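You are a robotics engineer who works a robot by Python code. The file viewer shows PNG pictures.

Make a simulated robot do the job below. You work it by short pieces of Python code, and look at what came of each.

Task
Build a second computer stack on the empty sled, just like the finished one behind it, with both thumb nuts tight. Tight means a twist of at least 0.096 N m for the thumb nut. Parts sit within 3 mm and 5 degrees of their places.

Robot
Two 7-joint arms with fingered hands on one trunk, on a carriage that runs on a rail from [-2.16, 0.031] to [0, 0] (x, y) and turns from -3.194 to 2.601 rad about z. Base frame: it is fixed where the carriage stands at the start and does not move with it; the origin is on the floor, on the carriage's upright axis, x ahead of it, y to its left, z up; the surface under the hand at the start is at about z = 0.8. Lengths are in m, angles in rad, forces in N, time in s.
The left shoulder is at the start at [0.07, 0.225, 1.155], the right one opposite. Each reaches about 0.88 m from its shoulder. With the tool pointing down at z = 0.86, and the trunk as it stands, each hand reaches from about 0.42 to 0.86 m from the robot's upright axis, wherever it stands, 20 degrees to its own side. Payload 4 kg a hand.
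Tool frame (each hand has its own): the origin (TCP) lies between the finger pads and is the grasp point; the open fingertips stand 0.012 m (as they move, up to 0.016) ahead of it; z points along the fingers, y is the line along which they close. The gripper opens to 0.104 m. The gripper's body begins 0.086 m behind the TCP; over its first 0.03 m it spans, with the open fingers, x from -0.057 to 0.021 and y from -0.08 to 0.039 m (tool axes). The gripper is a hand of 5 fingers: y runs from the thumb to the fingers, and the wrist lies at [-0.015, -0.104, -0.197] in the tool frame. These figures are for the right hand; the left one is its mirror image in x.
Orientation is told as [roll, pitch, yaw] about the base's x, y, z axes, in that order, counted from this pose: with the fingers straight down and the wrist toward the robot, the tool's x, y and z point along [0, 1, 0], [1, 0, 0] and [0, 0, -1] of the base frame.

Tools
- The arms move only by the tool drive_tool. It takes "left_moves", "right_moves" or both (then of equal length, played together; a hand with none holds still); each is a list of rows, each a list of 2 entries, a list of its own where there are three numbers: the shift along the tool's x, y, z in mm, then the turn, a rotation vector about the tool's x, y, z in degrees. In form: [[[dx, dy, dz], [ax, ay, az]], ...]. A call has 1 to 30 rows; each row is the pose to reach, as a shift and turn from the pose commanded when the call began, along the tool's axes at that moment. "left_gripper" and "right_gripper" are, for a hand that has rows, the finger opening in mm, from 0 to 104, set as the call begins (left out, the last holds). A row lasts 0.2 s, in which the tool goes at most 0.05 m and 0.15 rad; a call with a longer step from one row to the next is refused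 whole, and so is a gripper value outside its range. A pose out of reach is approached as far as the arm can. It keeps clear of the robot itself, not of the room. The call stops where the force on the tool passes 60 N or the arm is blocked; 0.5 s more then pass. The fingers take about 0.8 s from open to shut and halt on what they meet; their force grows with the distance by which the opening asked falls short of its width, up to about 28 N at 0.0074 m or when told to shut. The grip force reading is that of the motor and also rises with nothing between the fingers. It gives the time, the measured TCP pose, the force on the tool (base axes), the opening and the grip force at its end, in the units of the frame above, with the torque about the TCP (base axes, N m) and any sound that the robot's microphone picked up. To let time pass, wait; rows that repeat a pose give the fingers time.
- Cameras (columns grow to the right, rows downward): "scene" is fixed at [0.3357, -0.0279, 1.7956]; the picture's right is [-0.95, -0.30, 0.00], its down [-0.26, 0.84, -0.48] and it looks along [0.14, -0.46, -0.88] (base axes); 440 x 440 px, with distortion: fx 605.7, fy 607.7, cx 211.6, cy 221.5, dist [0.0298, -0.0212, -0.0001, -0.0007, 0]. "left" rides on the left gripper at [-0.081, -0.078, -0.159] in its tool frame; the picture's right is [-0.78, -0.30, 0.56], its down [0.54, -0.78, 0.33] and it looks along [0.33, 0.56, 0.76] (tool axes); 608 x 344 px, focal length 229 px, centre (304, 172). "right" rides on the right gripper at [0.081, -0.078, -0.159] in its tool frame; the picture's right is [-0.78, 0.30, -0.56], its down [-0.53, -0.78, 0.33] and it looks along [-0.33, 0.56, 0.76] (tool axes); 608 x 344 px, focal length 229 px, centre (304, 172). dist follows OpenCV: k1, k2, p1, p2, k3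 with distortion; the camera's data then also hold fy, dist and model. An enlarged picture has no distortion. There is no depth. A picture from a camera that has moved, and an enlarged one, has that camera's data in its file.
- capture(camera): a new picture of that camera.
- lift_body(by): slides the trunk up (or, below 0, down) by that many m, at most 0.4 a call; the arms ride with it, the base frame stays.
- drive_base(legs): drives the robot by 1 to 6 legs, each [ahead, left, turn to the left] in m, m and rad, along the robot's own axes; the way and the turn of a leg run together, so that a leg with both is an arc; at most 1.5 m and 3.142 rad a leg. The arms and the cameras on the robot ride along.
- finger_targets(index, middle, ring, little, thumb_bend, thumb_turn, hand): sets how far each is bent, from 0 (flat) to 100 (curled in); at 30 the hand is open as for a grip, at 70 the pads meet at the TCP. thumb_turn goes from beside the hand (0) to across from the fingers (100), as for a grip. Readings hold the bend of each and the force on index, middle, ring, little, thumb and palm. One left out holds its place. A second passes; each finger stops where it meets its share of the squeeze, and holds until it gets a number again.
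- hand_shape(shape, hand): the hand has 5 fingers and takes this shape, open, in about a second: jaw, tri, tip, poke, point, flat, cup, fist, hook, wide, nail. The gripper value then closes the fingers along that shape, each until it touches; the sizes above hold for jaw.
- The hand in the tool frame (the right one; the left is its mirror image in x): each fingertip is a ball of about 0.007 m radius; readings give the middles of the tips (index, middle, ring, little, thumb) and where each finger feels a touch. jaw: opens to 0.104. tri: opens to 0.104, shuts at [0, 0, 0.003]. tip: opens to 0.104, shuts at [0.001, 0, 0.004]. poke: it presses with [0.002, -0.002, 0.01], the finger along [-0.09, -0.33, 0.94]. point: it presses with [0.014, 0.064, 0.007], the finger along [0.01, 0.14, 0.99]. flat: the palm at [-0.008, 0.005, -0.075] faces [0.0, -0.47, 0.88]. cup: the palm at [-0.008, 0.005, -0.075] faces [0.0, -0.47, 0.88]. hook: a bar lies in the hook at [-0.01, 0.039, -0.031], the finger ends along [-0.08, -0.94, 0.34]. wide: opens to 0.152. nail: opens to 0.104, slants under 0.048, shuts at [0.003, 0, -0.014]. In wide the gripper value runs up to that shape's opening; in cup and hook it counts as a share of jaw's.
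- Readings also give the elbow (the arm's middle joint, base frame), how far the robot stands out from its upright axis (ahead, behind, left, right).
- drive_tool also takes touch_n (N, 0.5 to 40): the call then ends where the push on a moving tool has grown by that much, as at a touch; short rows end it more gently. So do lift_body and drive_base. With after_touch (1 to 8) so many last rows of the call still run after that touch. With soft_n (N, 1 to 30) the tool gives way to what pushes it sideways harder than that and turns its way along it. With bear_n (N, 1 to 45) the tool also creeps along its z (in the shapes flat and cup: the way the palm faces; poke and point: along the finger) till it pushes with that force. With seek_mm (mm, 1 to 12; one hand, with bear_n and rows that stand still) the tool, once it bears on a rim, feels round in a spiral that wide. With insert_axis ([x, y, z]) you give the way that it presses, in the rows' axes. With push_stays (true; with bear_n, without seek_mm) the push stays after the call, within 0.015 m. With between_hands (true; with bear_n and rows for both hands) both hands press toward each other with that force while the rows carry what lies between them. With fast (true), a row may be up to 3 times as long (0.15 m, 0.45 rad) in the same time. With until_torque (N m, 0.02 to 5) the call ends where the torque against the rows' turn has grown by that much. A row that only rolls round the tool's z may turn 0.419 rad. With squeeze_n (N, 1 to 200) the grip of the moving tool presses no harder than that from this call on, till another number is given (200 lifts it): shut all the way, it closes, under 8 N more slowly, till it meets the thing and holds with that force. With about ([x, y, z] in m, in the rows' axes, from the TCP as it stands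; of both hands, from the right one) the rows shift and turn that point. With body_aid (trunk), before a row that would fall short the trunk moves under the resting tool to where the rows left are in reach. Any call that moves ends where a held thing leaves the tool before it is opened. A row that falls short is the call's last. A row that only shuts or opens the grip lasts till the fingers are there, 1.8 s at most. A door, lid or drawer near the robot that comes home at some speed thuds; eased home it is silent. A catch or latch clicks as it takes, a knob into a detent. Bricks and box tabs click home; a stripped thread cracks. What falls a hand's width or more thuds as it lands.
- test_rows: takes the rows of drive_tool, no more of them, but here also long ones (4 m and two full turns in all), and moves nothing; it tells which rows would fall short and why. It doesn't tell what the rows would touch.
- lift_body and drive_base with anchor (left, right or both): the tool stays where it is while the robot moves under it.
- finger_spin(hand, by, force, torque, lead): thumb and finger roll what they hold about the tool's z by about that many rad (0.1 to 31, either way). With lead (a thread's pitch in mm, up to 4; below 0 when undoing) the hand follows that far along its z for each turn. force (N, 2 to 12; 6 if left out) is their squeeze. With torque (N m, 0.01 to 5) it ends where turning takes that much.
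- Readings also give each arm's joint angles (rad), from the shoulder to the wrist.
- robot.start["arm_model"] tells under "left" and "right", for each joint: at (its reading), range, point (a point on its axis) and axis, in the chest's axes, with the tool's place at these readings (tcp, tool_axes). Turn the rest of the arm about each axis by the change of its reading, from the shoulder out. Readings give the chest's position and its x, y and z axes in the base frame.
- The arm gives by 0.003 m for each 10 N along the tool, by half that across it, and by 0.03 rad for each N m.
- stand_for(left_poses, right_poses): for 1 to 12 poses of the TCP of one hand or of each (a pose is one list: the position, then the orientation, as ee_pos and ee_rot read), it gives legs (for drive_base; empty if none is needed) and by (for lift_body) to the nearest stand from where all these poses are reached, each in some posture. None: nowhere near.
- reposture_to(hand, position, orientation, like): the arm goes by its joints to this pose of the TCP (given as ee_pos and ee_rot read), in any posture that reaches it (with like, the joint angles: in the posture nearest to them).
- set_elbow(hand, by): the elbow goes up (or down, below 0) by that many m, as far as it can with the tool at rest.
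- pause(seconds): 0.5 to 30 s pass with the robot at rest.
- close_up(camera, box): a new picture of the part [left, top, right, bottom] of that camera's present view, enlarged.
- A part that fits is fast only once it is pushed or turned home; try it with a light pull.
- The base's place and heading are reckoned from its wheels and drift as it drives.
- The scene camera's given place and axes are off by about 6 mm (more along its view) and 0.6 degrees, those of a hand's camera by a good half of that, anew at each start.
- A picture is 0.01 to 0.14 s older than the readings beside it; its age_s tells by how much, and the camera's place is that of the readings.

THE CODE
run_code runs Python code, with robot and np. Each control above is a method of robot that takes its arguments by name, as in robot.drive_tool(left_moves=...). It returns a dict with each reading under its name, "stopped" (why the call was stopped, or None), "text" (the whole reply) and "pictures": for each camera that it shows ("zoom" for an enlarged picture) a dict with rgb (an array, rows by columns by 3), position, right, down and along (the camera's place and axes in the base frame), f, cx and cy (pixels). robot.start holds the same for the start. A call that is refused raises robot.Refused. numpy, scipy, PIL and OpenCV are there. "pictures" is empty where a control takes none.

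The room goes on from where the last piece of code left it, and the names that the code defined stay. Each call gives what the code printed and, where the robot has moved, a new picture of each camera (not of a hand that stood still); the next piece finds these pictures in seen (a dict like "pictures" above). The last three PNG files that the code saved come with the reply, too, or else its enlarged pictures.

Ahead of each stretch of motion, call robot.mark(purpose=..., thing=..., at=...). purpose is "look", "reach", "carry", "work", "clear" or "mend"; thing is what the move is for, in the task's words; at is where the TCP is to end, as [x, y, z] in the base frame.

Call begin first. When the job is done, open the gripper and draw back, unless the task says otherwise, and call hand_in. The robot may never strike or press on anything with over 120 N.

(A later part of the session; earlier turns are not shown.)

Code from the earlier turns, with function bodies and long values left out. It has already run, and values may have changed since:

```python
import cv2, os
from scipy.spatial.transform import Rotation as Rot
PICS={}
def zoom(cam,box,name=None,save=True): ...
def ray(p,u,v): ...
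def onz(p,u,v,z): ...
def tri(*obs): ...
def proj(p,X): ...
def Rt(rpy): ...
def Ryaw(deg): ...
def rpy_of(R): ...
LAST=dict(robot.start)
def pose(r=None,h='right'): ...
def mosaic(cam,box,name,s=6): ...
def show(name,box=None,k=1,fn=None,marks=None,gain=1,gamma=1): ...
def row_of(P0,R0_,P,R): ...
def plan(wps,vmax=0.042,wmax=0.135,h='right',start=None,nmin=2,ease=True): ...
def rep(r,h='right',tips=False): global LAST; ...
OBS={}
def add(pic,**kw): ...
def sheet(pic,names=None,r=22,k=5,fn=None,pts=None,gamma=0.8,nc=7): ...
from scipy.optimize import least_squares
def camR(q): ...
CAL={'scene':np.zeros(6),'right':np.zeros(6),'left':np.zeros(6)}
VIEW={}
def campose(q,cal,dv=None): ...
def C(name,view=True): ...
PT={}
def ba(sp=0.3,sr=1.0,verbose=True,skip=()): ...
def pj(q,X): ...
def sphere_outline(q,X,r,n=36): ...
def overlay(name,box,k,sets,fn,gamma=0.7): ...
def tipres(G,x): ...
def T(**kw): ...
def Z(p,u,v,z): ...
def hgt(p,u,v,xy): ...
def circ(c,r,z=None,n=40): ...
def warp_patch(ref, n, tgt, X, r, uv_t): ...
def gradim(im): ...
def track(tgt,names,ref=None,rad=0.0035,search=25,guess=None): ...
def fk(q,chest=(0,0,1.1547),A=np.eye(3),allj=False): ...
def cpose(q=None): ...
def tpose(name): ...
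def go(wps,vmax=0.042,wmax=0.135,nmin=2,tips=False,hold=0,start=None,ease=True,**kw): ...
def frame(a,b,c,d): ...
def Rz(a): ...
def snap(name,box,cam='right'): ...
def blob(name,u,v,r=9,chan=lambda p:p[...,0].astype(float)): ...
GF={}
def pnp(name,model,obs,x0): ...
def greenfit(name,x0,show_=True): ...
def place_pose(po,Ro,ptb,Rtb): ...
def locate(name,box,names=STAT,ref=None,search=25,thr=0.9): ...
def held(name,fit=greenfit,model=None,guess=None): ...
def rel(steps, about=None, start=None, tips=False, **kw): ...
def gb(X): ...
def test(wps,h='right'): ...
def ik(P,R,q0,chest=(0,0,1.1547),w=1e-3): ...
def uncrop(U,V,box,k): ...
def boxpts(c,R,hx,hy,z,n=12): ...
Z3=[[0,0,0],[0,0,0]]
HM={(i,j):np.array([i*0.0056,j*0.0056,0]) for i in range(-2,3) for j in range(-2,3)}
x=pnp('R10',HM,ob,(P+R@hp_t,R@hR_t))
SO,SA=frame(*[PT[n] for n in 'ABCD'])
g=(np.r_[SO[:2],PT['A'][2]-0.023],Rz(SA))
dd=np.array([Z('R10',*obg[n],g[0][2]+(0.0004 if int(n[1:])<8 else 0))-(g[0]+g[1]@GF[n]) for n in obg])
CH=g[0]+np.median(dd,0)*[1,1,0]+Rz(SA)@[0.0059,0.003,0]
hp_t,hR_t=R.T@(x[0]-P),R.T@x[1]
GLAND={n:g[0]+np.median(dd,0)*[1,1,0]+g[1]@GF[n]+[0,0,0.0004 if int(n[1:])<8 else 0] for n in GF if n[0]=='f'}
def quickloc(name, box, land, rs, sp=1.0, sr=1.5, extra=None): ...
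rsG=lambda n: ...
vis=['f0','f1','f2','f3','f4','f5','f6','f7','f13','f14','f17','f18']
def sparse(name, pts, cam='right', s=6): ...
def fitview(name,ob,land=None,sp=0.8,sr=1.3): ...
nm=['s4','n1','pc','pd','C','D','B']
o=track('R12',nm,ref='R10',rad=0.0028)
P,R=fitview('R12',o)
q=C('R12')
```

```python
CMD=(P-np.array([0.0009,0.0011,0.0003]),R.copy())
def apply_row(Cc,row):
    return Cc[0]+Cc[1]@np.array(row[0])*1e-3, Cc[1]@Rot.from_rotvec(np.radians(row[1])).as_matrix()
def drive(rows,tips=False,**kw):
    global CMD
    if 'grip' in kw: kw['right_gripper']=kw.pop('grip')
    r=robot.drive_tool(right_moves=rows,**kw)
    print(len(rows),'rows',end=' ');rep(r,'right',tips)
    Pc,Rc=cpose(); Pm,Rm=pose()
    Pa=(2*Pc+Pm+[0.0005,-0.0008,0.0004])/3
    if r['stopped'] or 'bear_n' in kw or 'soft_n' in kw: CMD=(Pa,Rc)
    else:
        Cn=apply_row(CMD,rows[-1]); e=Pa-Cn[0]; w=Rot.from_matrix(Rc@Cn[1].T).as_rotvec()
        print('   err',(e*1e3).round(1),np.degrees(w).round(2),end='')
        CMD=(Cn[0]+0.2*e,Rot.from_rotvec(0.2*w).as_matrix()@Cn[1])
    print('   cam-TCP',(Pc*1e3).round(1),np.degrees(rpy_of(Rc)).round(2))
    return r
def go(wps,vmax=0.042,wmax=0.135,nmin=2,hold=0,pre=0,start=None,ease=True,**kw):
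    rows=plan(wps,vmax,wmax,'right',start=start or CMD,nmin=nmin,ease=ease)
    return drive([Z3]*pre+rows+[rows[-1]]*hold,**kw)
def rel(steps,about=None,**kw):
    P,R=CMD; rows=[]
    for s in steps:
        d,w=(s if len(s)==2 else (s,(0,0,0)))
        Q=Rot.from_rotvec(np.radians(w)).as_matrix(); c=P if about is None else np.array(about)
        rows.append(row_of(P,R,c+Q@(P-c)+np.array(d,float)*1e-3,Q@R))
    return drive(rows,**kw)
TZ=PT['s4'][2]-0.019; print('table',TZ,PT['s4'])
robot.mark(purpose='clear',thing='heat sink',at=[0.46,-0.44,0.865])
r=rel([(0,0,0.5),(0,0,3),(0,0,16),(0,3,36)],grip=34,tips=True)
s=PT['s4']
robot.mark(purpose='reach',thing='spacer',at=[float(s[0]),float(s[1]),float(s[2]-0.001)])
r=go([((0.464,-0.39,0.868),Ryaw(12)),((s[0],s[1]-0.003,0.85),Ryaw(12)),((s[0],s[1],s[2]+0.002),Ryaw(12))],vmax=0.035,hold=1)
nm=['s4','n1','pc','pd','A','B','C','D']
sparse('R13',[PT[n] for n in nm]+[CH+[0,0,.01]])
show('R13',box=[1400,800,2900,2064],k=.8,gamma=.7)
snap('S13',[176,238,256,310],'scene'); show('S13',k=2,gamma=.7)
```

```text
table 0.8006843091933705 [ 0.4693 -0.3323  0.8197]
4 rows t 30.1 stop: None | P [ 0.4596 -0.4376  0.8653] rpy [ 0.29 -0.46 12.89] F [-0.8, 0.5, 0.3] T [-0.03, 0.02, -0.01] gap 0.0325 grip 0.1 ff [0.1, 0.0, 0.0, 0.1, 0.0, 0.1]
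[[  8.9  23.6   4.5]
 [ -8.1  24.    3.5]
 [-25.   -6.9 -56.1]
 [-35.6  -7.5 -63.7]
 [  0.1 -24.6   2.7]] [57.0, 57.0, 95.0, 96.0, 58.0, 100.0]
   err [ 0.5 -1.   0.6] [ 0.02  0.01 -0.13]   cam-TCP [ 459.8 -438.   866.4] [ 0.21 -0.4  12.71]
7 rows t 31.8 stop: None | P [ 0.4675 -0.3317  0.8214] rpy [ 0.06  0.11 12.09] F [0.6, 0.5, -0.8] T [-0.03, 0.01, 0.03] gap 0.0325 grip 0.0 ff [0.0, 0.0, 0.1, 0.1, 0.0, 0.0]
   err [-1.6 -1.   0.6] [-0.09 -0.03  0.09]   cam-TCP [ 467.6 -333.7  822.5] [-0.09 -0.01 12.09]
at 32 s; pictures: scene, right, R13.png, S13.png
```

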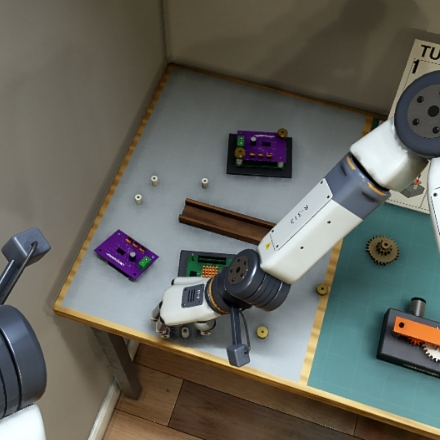

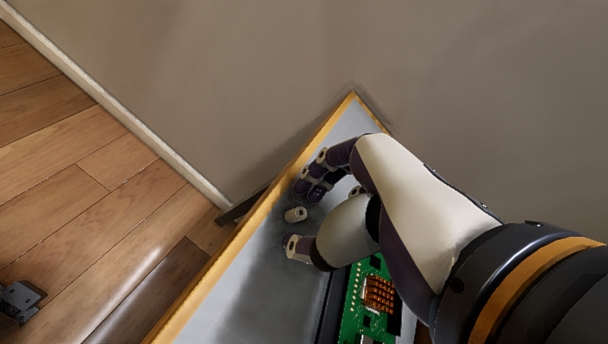

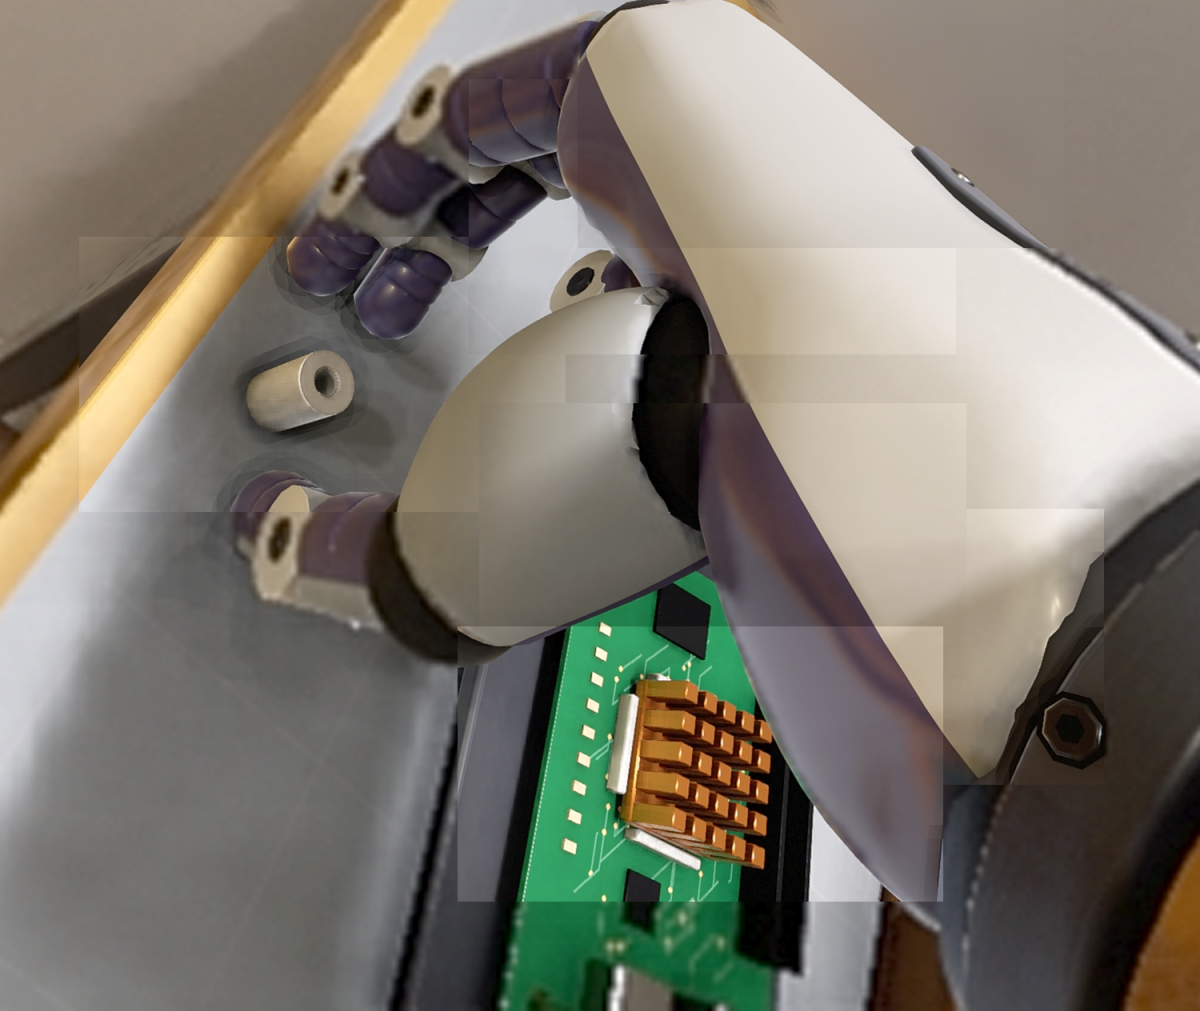

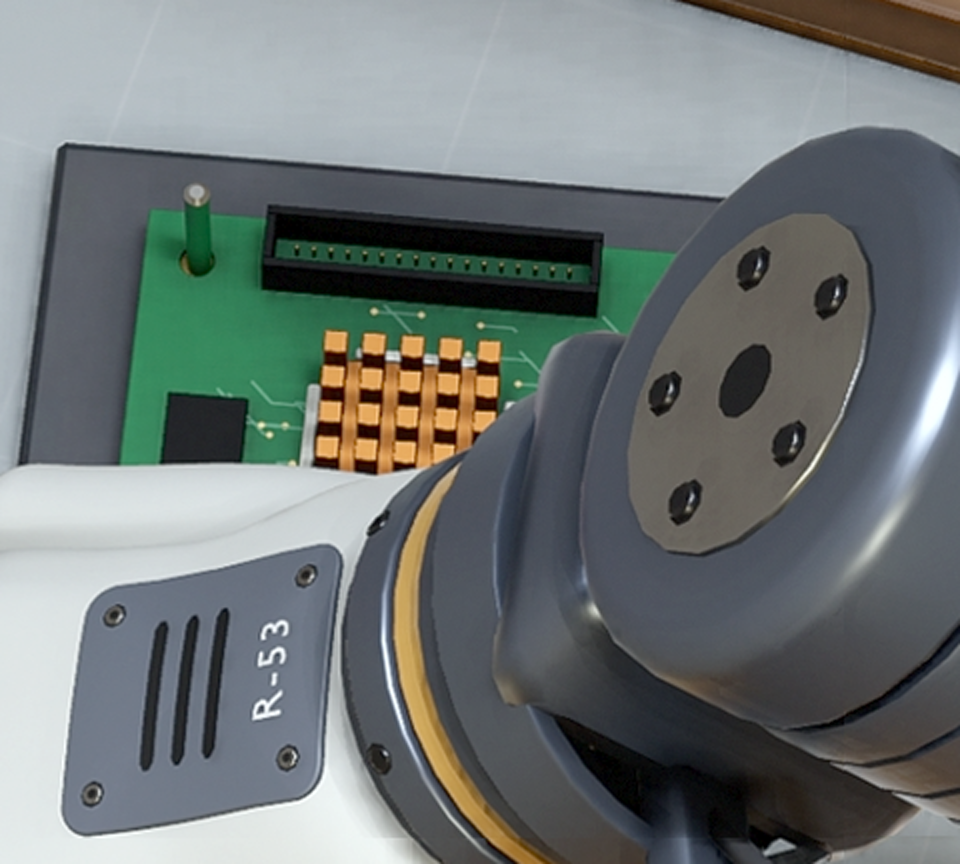

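```python
def intool(name,n,rad=0.004):
    o=track(name,[n],rad=rad,search=35)
    P,R=tpose(name); X=Z(name,*o[n],PT[n][2]); return R.T@(X-P)*1e3,P,R
t,P,R=intool('R13','s4');print(t)
d=t-[0,1.2,-1.0]
row=[[float(x) for x in d],[0,0,0]]
r=drive([row,row,row],grip=0,squeeze_n=5,tips=True)
sparse('R14',[cpose()[0]])
show('R14',box=[1600,1050,2000,1480],k=2.5,gamma=.8)
```

```text
s4 0.95 R10 [1804.8 1277. ] d [2.2 8.7]
[0.1903 0.974  2.8568]
3 rows t 32.9 stop: None | P [ 0.468  -0.3303  0.818 ] rpy [ 0.17  0.   12.09] F [0.7, 0.2, 0.0] T [0.04, 0.01, 0.0] gap 0.003 grip 0.0 ff [0.3, 0.8, 0.0, 0.0, 0.9, 0.0]
[[  9.2   9.9   4.1]
 [ -8.9   9.1   4.4]
 [-25.   -6.9 -56.1]
 [-35.6  -7.5 -63.7]
 [  0.4 -10.7   3.3]] [67.0, 68.0, 95.0, 96.0, 69.0, 100.0]
right_touch [None, [-0.0045, 0.005, 0.0049], None, None, [-0.0006, -0.0045, 0.0042]]
   err [-0.7  0.4  0.5] [-0.06  0.04  0.01]   cam-TCP [ 467.9 -332.4  818.5] [-0.07  0.05 12.03]
at 33 s; pictures: scene, right, R14.png
```

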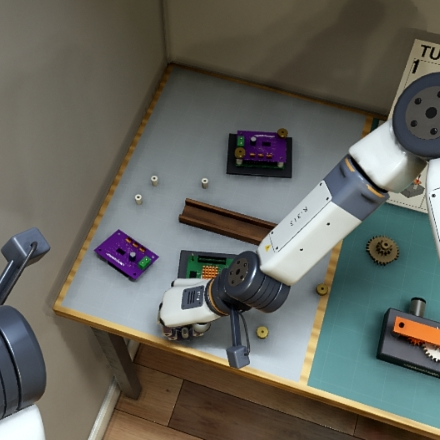

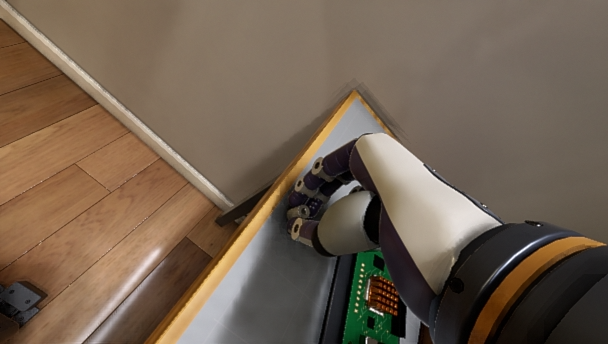

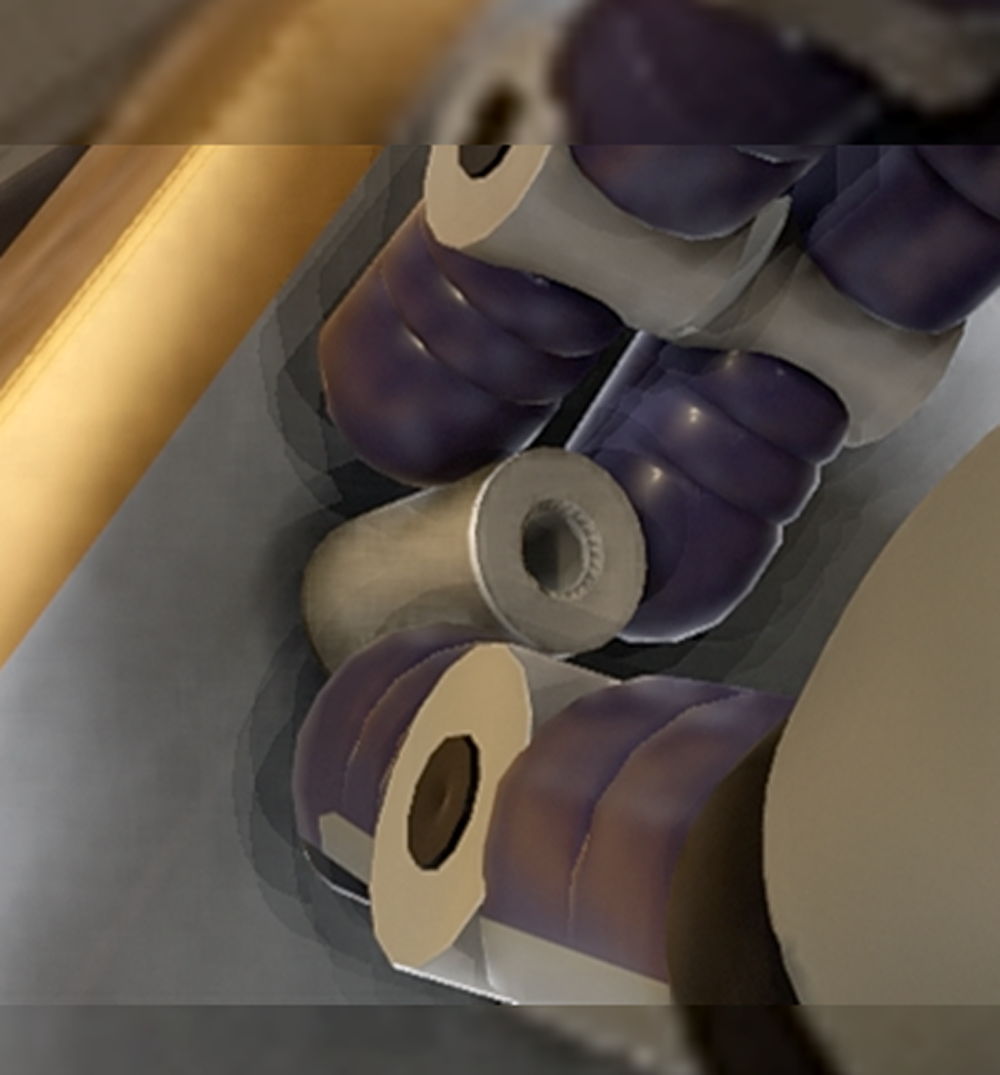

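```python
r=rep(robot.pause(seconds=0.5),tips=True)
sparse('R14',[cpose()[0]])
show('R14',box=[1600,1050,2000,1480],k=2.5,gamma=.8)
```

```text
t 33.4 stop: None | P [ 0.4675 -0.3303  0.8176] rpy [ 0.17  0.   12.09] F [-0.5, -1.0, 1.0] T [0.0, -0.01, 0.03] gap 0.0 grip 3.5 ff [1.9, 3.1, 0.0, 0.0, 4.5, 0.0]
[[  9.6   8.2   4.2]
 [ -8.2   7.9   5.8]
 [-25.1  -7.1 -57.4]
 [-36.4  -8.  -63.1]
 [  0.6  -9.    3. ]] [67.0, 68.0, 96.0, 97.0, 70.0, 100.0]
right_touch [[0.0046, 0.0048, 0.0051], [-0.0053, 0.005, 0.0048], None, None, [-0.0001, -0.0033, 0.0037]]
at 33 s; pictures: scene, R14.png
```

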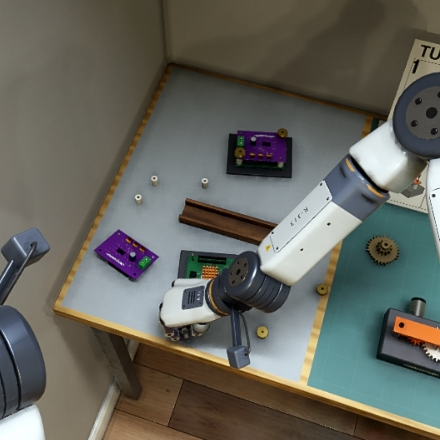

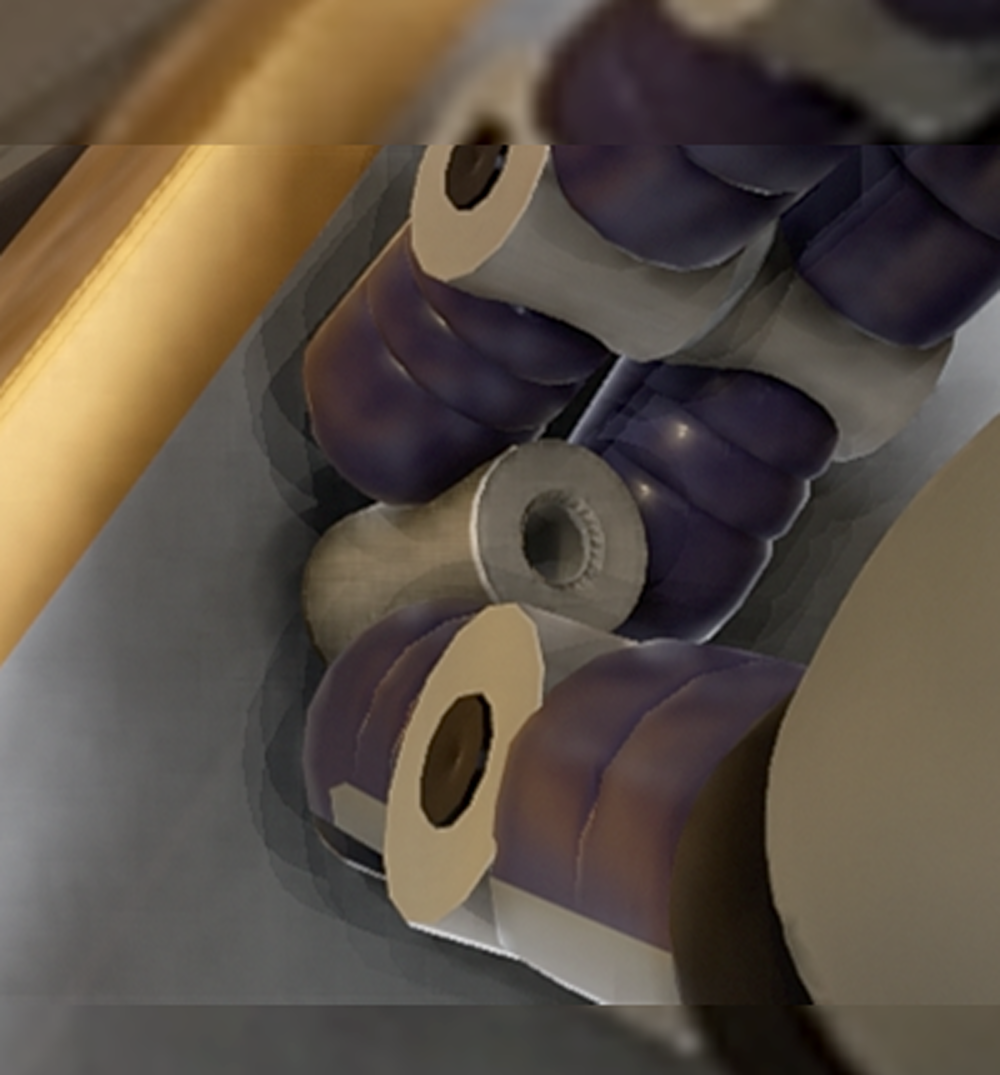

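```python
D=PT['D'];P,R=CMD
sp_t=np.array([0,0.0016,0.0178])
Ph=np.r_[D[:2],D[2]+0.004]-R@sp_t
robot.mark(purpose='carry',thing='spacer',at=[float(Ph[0]),float(Ph[1]),0.836])
r=go([(P+[0,0,0.025],R),(P+[0.006,-0.025,0.056],R),(Ph+[-0.002,0.008,0.008],R),(Ph,R)],vmax=0.032,hold=1,tips=True)
nm=['n1','n2','pa','pb','pc','pd','A','B','C','D','s1','s2','s3','mB','mD']
sparse('R15',[PT[n] for n in nm]+[CH+[0,0,.01],cpose()[0]])
show('R15',k=.45,gamma=.7)
show('R15',box=[1600,1100,1950,1450],k=3,gamma=.8,fn='b.png')
```

```text
6 rows t 35.2 stop: None | P [ 0.4874 -0.41    0.8664] rpy [-0.29 -0.11 11.75] F [-0.3, -0.4, -0.5] T [-0.01, -0.02, 0.02] gap 0.0004 grip 4.5 ff [2.5, 3.6, 0.1, 0.1, 5.1, 0.1]
[[  8.8   8.6   3.8]
 [ -8.    7.1   4.9]
 [-24.7  -4.6 -62.5]
 [-35.4  -5.7 -68.8]
 [ -0.3  -8.5   2.9]] [69.0, 69.0, 100.0, 100.0, 70.0, 100.0]
right_touch [[0.0061, 0.0048, 0.004], [-0.0041, 0.0046, 0.004], None, None, [-0.0002, -0.0039, 0.0033]]
   err [ 1.5 -0.6  1.1] [-0.34 -0.24 -0.38]   cam-TCP [ 487.5 -411.6  868.8] [-0.41 -0.15 11.64]
at 35 s; pictures: scene, right, R15.png, b.png
```

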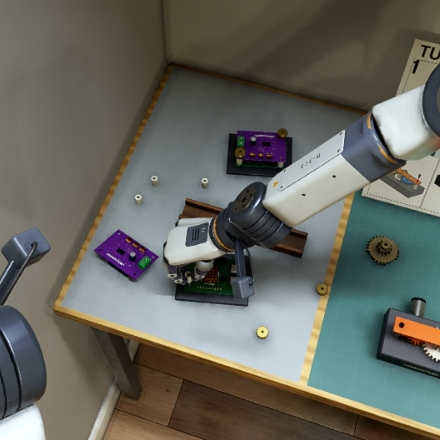

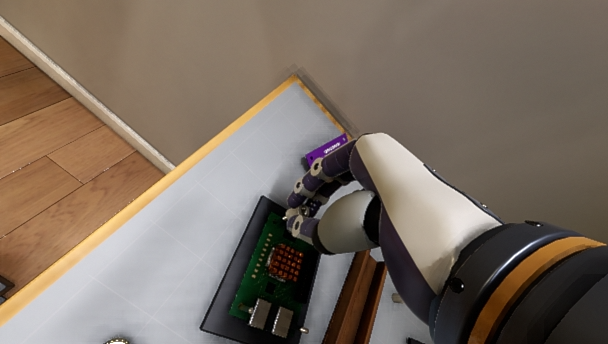

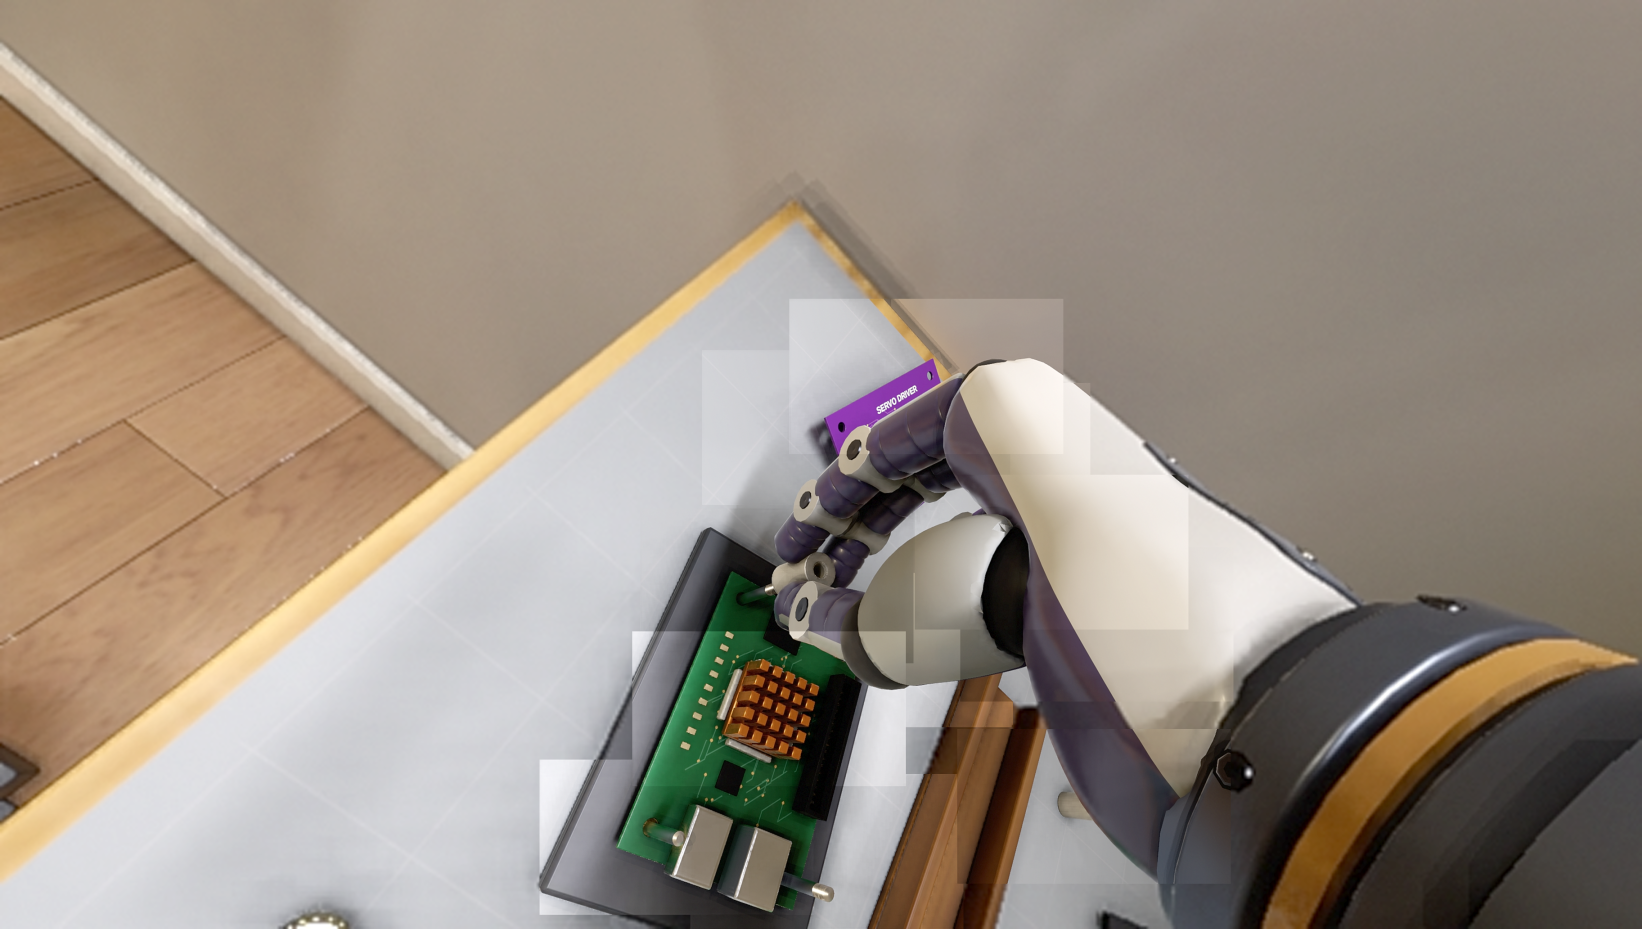

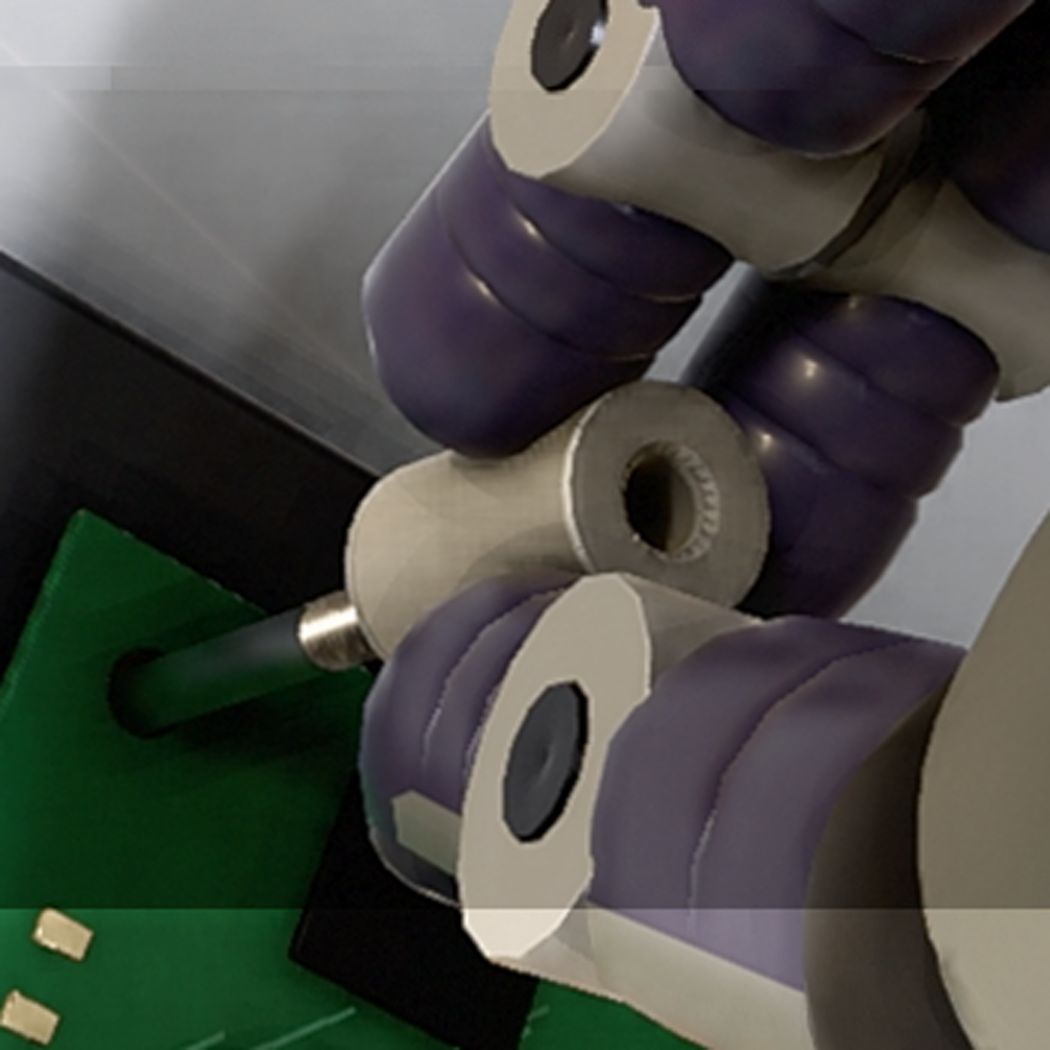

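```python
from scipy.ndimage import map_coordinates
def edgefit(name,curves,x0,prior,mask=None,rng=(7,4,3)):
    # curves(x)-> list of 3D polylines; fit x so that they lie on picture edges
    q=C(name);g=np.log(q['rgb'].astype(np.float32)+15);g=cv2.GaussianBlur(g,(0,0),0.8)
    x=np.array(x0,float)
    for w in rng:
        cs=[pj(q,c) for c in curves(x)]
        U=np.vstack(cs);N=[]
        for c in cs:
            t=np.gradient(c,axis=0);t/=np.linalg.norm(t,axis=1,keepdims=True);N.append(np.c_[t[:,1],-t[:,0]])
        N=np.vstack(N);s=np.arange(-w,w+.01,.25)
        S=U[:,None,:]+s[None,:,None]*N[:,None,:]
        prof=np.stack([map_coordinates(g[...,k],[S[...,1],S[...,0]],order=1) for k in range(3)],-1)
        gr=np.linalg.norm(np.gradient(prof,axis=1),axis=2)*4
        gw=gr*np.exp(-(s/w)**2*0.7)
        k=gw.argmax(1);E=S[np.arange(len(U)),k];ok=(gr.max(1)>0.05)&(k>0)&(k<len(s)-1)
        if mask: ok&=mask(U)
        f=lambda x:np.r_[((np.vstack([pj(q,c) for c in curves(x)])-E)*N).sum(1)[ok]/1.5,prior(x)]
        x=least_squares(f,x,loss='soft_l1',f_scale=0.6).x
    r=((np.vstack([pj(q,c) for c in curves(x)])-E)*N).sum(1)[ok]
    print('edgefit',ok.sum(),'pts median err %.2f'%np.median(abs(r)))
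    return x,E[ok]
def cyl(name,x,H):
    P,R=tpose(name);ax=np.array([x[3]*1e-2,x[4]*1e-2,1]);ax/=np.linalg.norm(ax)
    return P+R@(x[:3]*1e-3),R@ax
def ring(c,ax,r,a0,a1,n,cam):
    e1=cam-c;e1-=ax*(e1@ax);e1/=np.linalg.norm(e1);e2=np.cross(ax,e1)
    t=np.radians(np.linspace(a0,a1,n));return c+r*(np.outer(np.cos(t),e1)+np.outer(np.sin(t),e2))
def fitspacer(name,x0=(0.3,1.8,-1.2,0,0),z0=-1.2,fn='o0.png'):
    q=C(name);cam=q['position']
    def curves(x):
        c,ax=cyl(name,x,0.019)
        return [ring(c+ax*.0002,ax,.00595,5,250,40,cam),ring(c+ax*.0187,ax,.006,-35,70,24,cam)]
    pr=lambda x:np.array([(x[2]-z0)/0.6,(x[0]+x[3]*.01*(4-x[2])-0.3)/0.7,(x[1]+x[4]*.01*(4-x[2])-1.8)/0.7,x[3]/8,x[4]/8])
    x,E=edgefit(name,curves,x0,pr)
    c,ax=cyl(name,x,.019);print('spacer in tool',x.round(2))
    return x,c,ax,E,np.vstack([pj(q,cc) for cc in curves(x)])
add('R10',**{}) 
o=track('R15',['pc','pd','B','C'],ref='R10',rad=0.0028)
P,R=fitview('R15',o)
q=C('R15');ob={}
for n in vis:
    uv=pj(q,GLAND[n])[0];b=blob('R15',*uv,r=13 if int(n[1:])<8 else 6)
    if b is not None: ob[n]=b;print(n,(b-uv).round(1),end=' ')
x,c,ax,E,M=fitspacer('R15')
bot=c+ax*.019;print('bottom - stud',(bot-PT['D'])*1e3,'axis',ax)
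overlay('R15',[1600,1180,1900,1400],4,[M,E,pj(q,circ(PT['D'],.0019,PT['D'][2]-.0085)),pj(q,circ(PT['D'],.0018,0.8165))],'o0.png',gamma=.6)
```

```text
pc 0.97 R10 [1870.5  948.9] d [ 6.6 -1. ]
pd 0.95 R10 [2065.3  835.1] d [ 6.6 -1.2]
B 0.60 R10 [1826.4 1977.4] d [-11.3  -6.7]
C 0.81 R10 [1507.3 1859.6] d [ 3.7 -0.9]
R15 4 landmarks, view [ 0.47  0.52  0.9  -0.69  7.12  1.92] rms 4.70 {'B': [12.3, 2.7], 'C': [-0.3, -4.0]}
f0 [4.8 1. ] f1 [4.9 0.9] f2 [4.9 0.9] f3 [5.1 1.1] f4 [5.  0.8] f5 [5.2 0.4] f6 [5.5 1.1] f7 [5.7 1. ] edgefit 64 pts median err 0.46
spacer in tool [ 1.45  0.55 -4.2   6.92 -5.33]
bottom - stud [-1.8039  1.8833  9.0594] axis [-0.0691  0.0495 -0.9964]
at 35 s; pictures: o0.png
```

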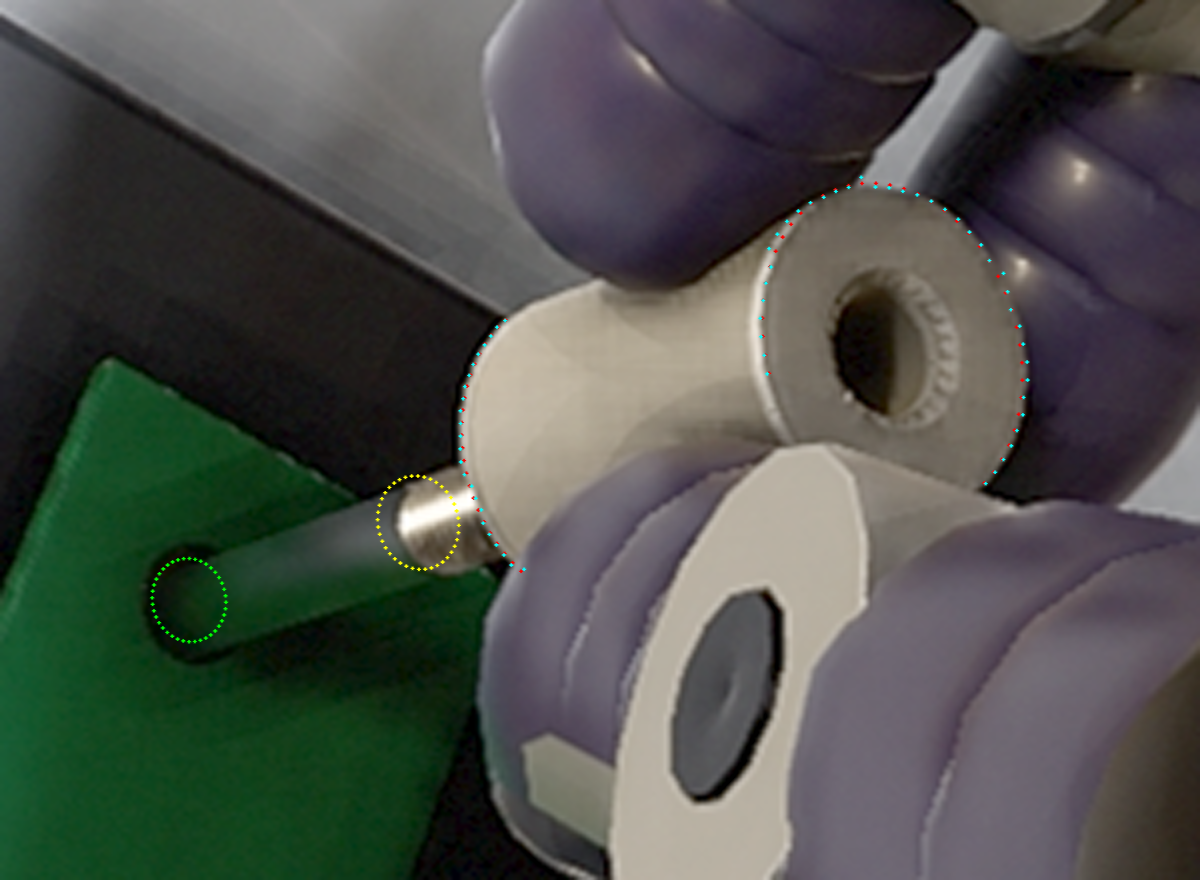

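```python
VIEW.pop('R15',None)
P,R=fitview('R15',{k:o[k] for k in ('pc','pd')}|{n:ob[n] for n in ('f0','f7','f13','f18')},land=GLAND)
q=C('R15')
pp={n:pj(q,PT[n])[0] for n in 'BC'}
sheet('R15',pts=pp,r=24,k=8,gamma=.7)
# calibrate the outline on the free-standing spacer
q=C('R13');cam=q['position'];s=PT['s4'].copy();ax=np.array([0,0,-1.])
def curves(x):
    c=s+[x[0]*1e-3,x[1]*1e-3,0]
    return [ring(c+ax*.0002,ax,x[2]*1e-3,5,355,50,cam),ring(c+ax*x[4]*1e-3,ax,x[3]*1e-3,-70,70,30,cam)]
x,E=edgefit('R13',curves,[-0.8,-1,6,6,18.7],lambda x:np.zeros(1),rng=(9,5,3,3));print(x)
overlay('R13',[1690,1220,1860,1350],6,[np.vstack([pj(q,cc) for cc in curves(x)]),E],'o0.png',gamma=.8)
```

```text
Traceback (most recent call last):
  File "code50", line 3, in <module>
    P,R=fitview('R15',{k:o[k] for k in ('pc','pd')}|{n:ob[n] for n in ('f0','f7','f13','f18')},land=GLAND)
                                                       ~~^^^
KeyError: 'f13'
at 35 s; pictures: none, as the robot has not moved
```

```python
P,R=fitview('R15',{k:o[k] for k in ('pc','pd')}|ob,land=GLAND)
q=C('R15')
pp={n:pj(q,PT[n])[0] for n in 'BC'}
sheet('R15',pts=pp,r=24,k=8,gamma=.7)
q=C('R13');cam=q['position'];s=PT['s4'].copy();ax=np.array([0,0,-1.])
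def curves(x):
    c=s+[x[0]*1e-3,x[1]*1e-3,0]
    return [ring(c+ax*.0002,ax,x[2]*1e-3,5,355,50,cam),ring(c+ax*x[4]*1e-3,ax,x[3]*1e-3,-70,70,30,cam)]
x,E=edgefit('R13',curves,[-0.8,-1,6,6,18.7],lambda x:np.zeros(1),rng=(9,5,3,3));print(x)
overlay('R13',[1690,1220,1860,1350],6,[np.vstack([pj(q,cc) for cc in curves(x)]),E],'o0.png',gamma=.8)
```

```text
R15 10 landmarks, view [-0.73  0.82 -0.45  0.61  1.3   0.05] rms 0.29 {}
edgefit 80 pts median err 0.31
[-0.215  -1.64    6.0153  6.0015 19.6451]
at 35 s; pictures: sheet_R15.png, o0.png
```

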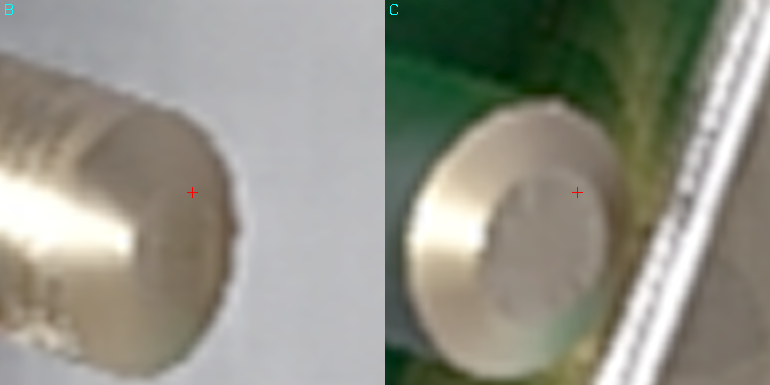

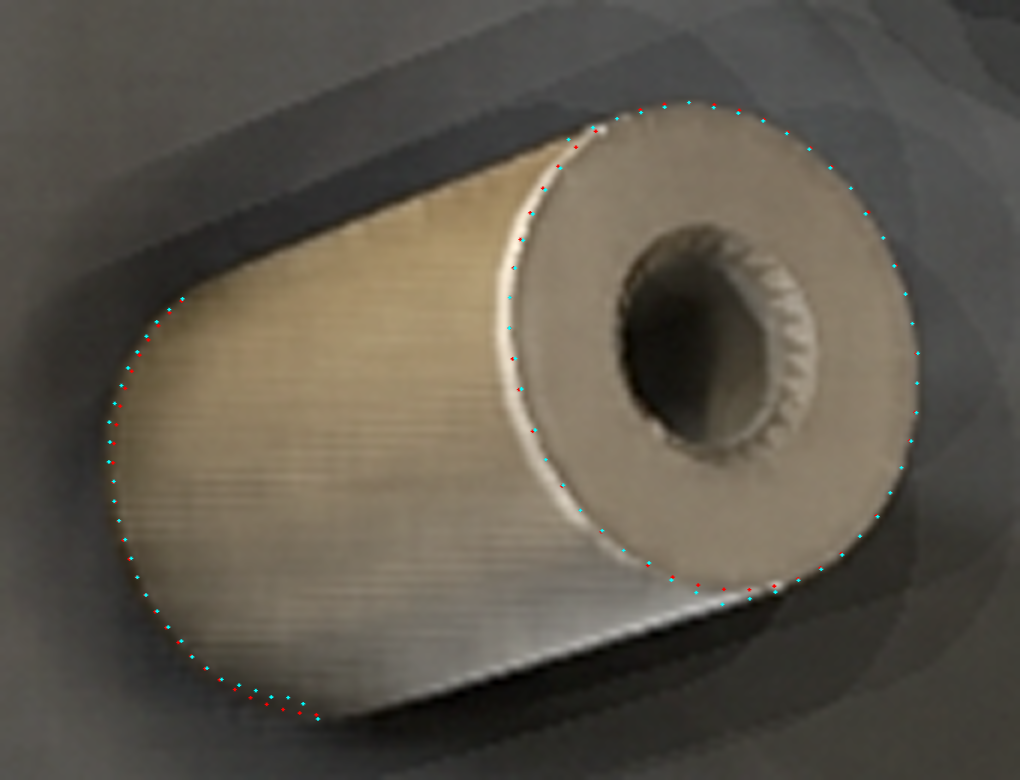

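```python
def fitspacer(name,x0=(0.3,1.8,-1.4,0,0),z0=-1.4):
    q=C(name);cam=q['position']
    def curves(x):
        c,ax=cyl(name,x,0.019)
        return [ring(c+ax*.0002,ax,.00601,-10,250,40,cam),ring(c+ax*.0195,ax,.006,-35,70,24,cam)]
    pr=lambda x:np.array([(x[2]-z0)/0.15,(x[0]+x[3]*.01*(4-x[2])-0.3)/0.5,(x[1]+x[4]*.01*(4-x[2])-1.8)/0.5,x[3]/8,x[4]/8])
    x,E=edgefit(name,curves,x0,pr,rng=(9,5,3,3))
    c,ax=cyl(name,x,.019);print('spacer in tool',x.round(2))
    return x,c,ax,E,np.vstack([pj(q,cc) for cc in curves(x)])
o2=dict(pc=o['pc'],pd=o['pd'],B=pp['B']+[-1.5,7.7],C=pp['C']+[-4,6.7])
P,R=fitview('R15',o2);OBS['R15']=o2
x,c,ax,E,M=fitspacer('R15');q=C('R15')
bot=c+ax*.019;print('bottom - stud',(bot-PT['D'])*1e3,'axis',ax)
overlay('R15',[1600,1180,1900,1400],4,[M,E,pj(q,circ(PT['D'],.0019,PT['D'][2]-.0075)),pj(q,circ(PT['D'],.0018,0.8165))],'o0.png',gamma=.6)
```

```text
R15 4 landmarks, view [ 0.11  0.4  -1.46  0.36  0.88  0.68] rms 0.12 {}
edgefit 64 pts median err 0.29
spacer in tool [ 0.02  1.95 -1.44  5.98 -4.25]
bottom - stud [0.7833 0.5663 4.4645] axis [-0.0504  0.0438 -0.9978]
at 35 s; pictures: o0.png
```

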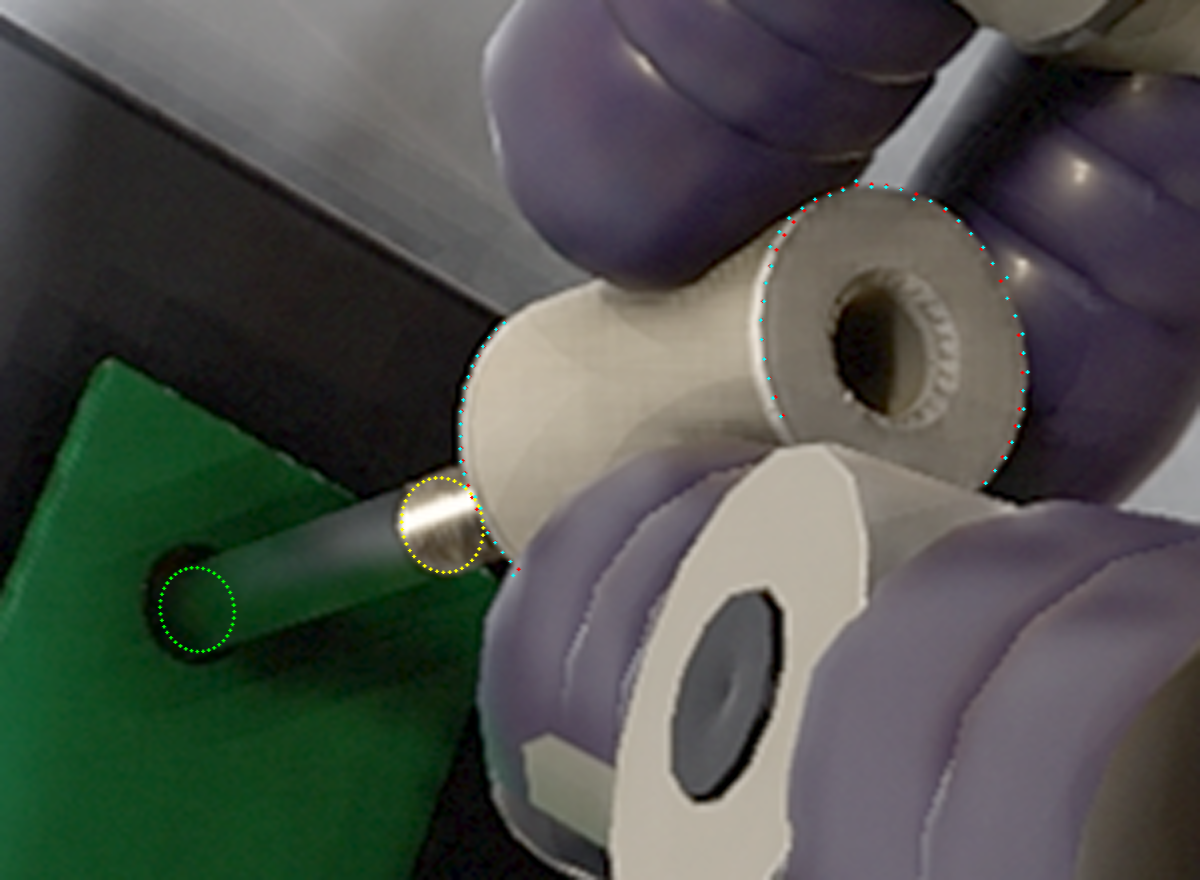

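```python
st=[(-0.8,-0.6,-2),(-0.8,-0.6,-3.8),(-0.8,-0.6,-5.3),(-0.8,-0.6,-6.8),(-0.9,-0.5,-9),(-1.1,-0.3,-13),(-1.3,-0.1,-18),(-1.3,0,-23),(-1.3,0,-28),(-1.3,0,-31)]
r=rel(st,touch_n=2.5,tips=True)
sparse('R16',[cpose()[0]])
show('R16',box=[1600,1100,1950,1450],k=2.5,gamma=.7,fn='b.png')
```

```text
10 rows t 37.7 stop: None | P [ 0.485  -0.4092  0.8358] rpy [-0.29 -0.11 11.75] F [-0.1, 0.2, 0.5] T [0.03, 0.01, 0.02] gap 0.0001 grip 4.7 ff [2.4, 2.9, 0.1, 0.0, 4.2, 0.2]
[[  8.8   8.6   3.8]
 [ -9.1   7.5   4.6]
 [-25.6  -4.6 -61.8]
 [-36.9  -7.1 -67.9]
 [ -0.3  -8.5   2.9]] [68.0, 69.0, 100.0, 100.0, 70.0, 100.0]
right_touch [[0.0064, 0.0052, 0.0033], [-0.0055, 0.0043, 0.0037], None, None, [0.0002, -0.004, 0.0041]]
   err [ 0.6 -0.   0.1] [-0.33 -0.02 -0.31]   cam-TCP [ 485.8 -411.3  836.5] [-0.43  0.02 11.64]
at 38 s; pictures: scene, right, b.png
```

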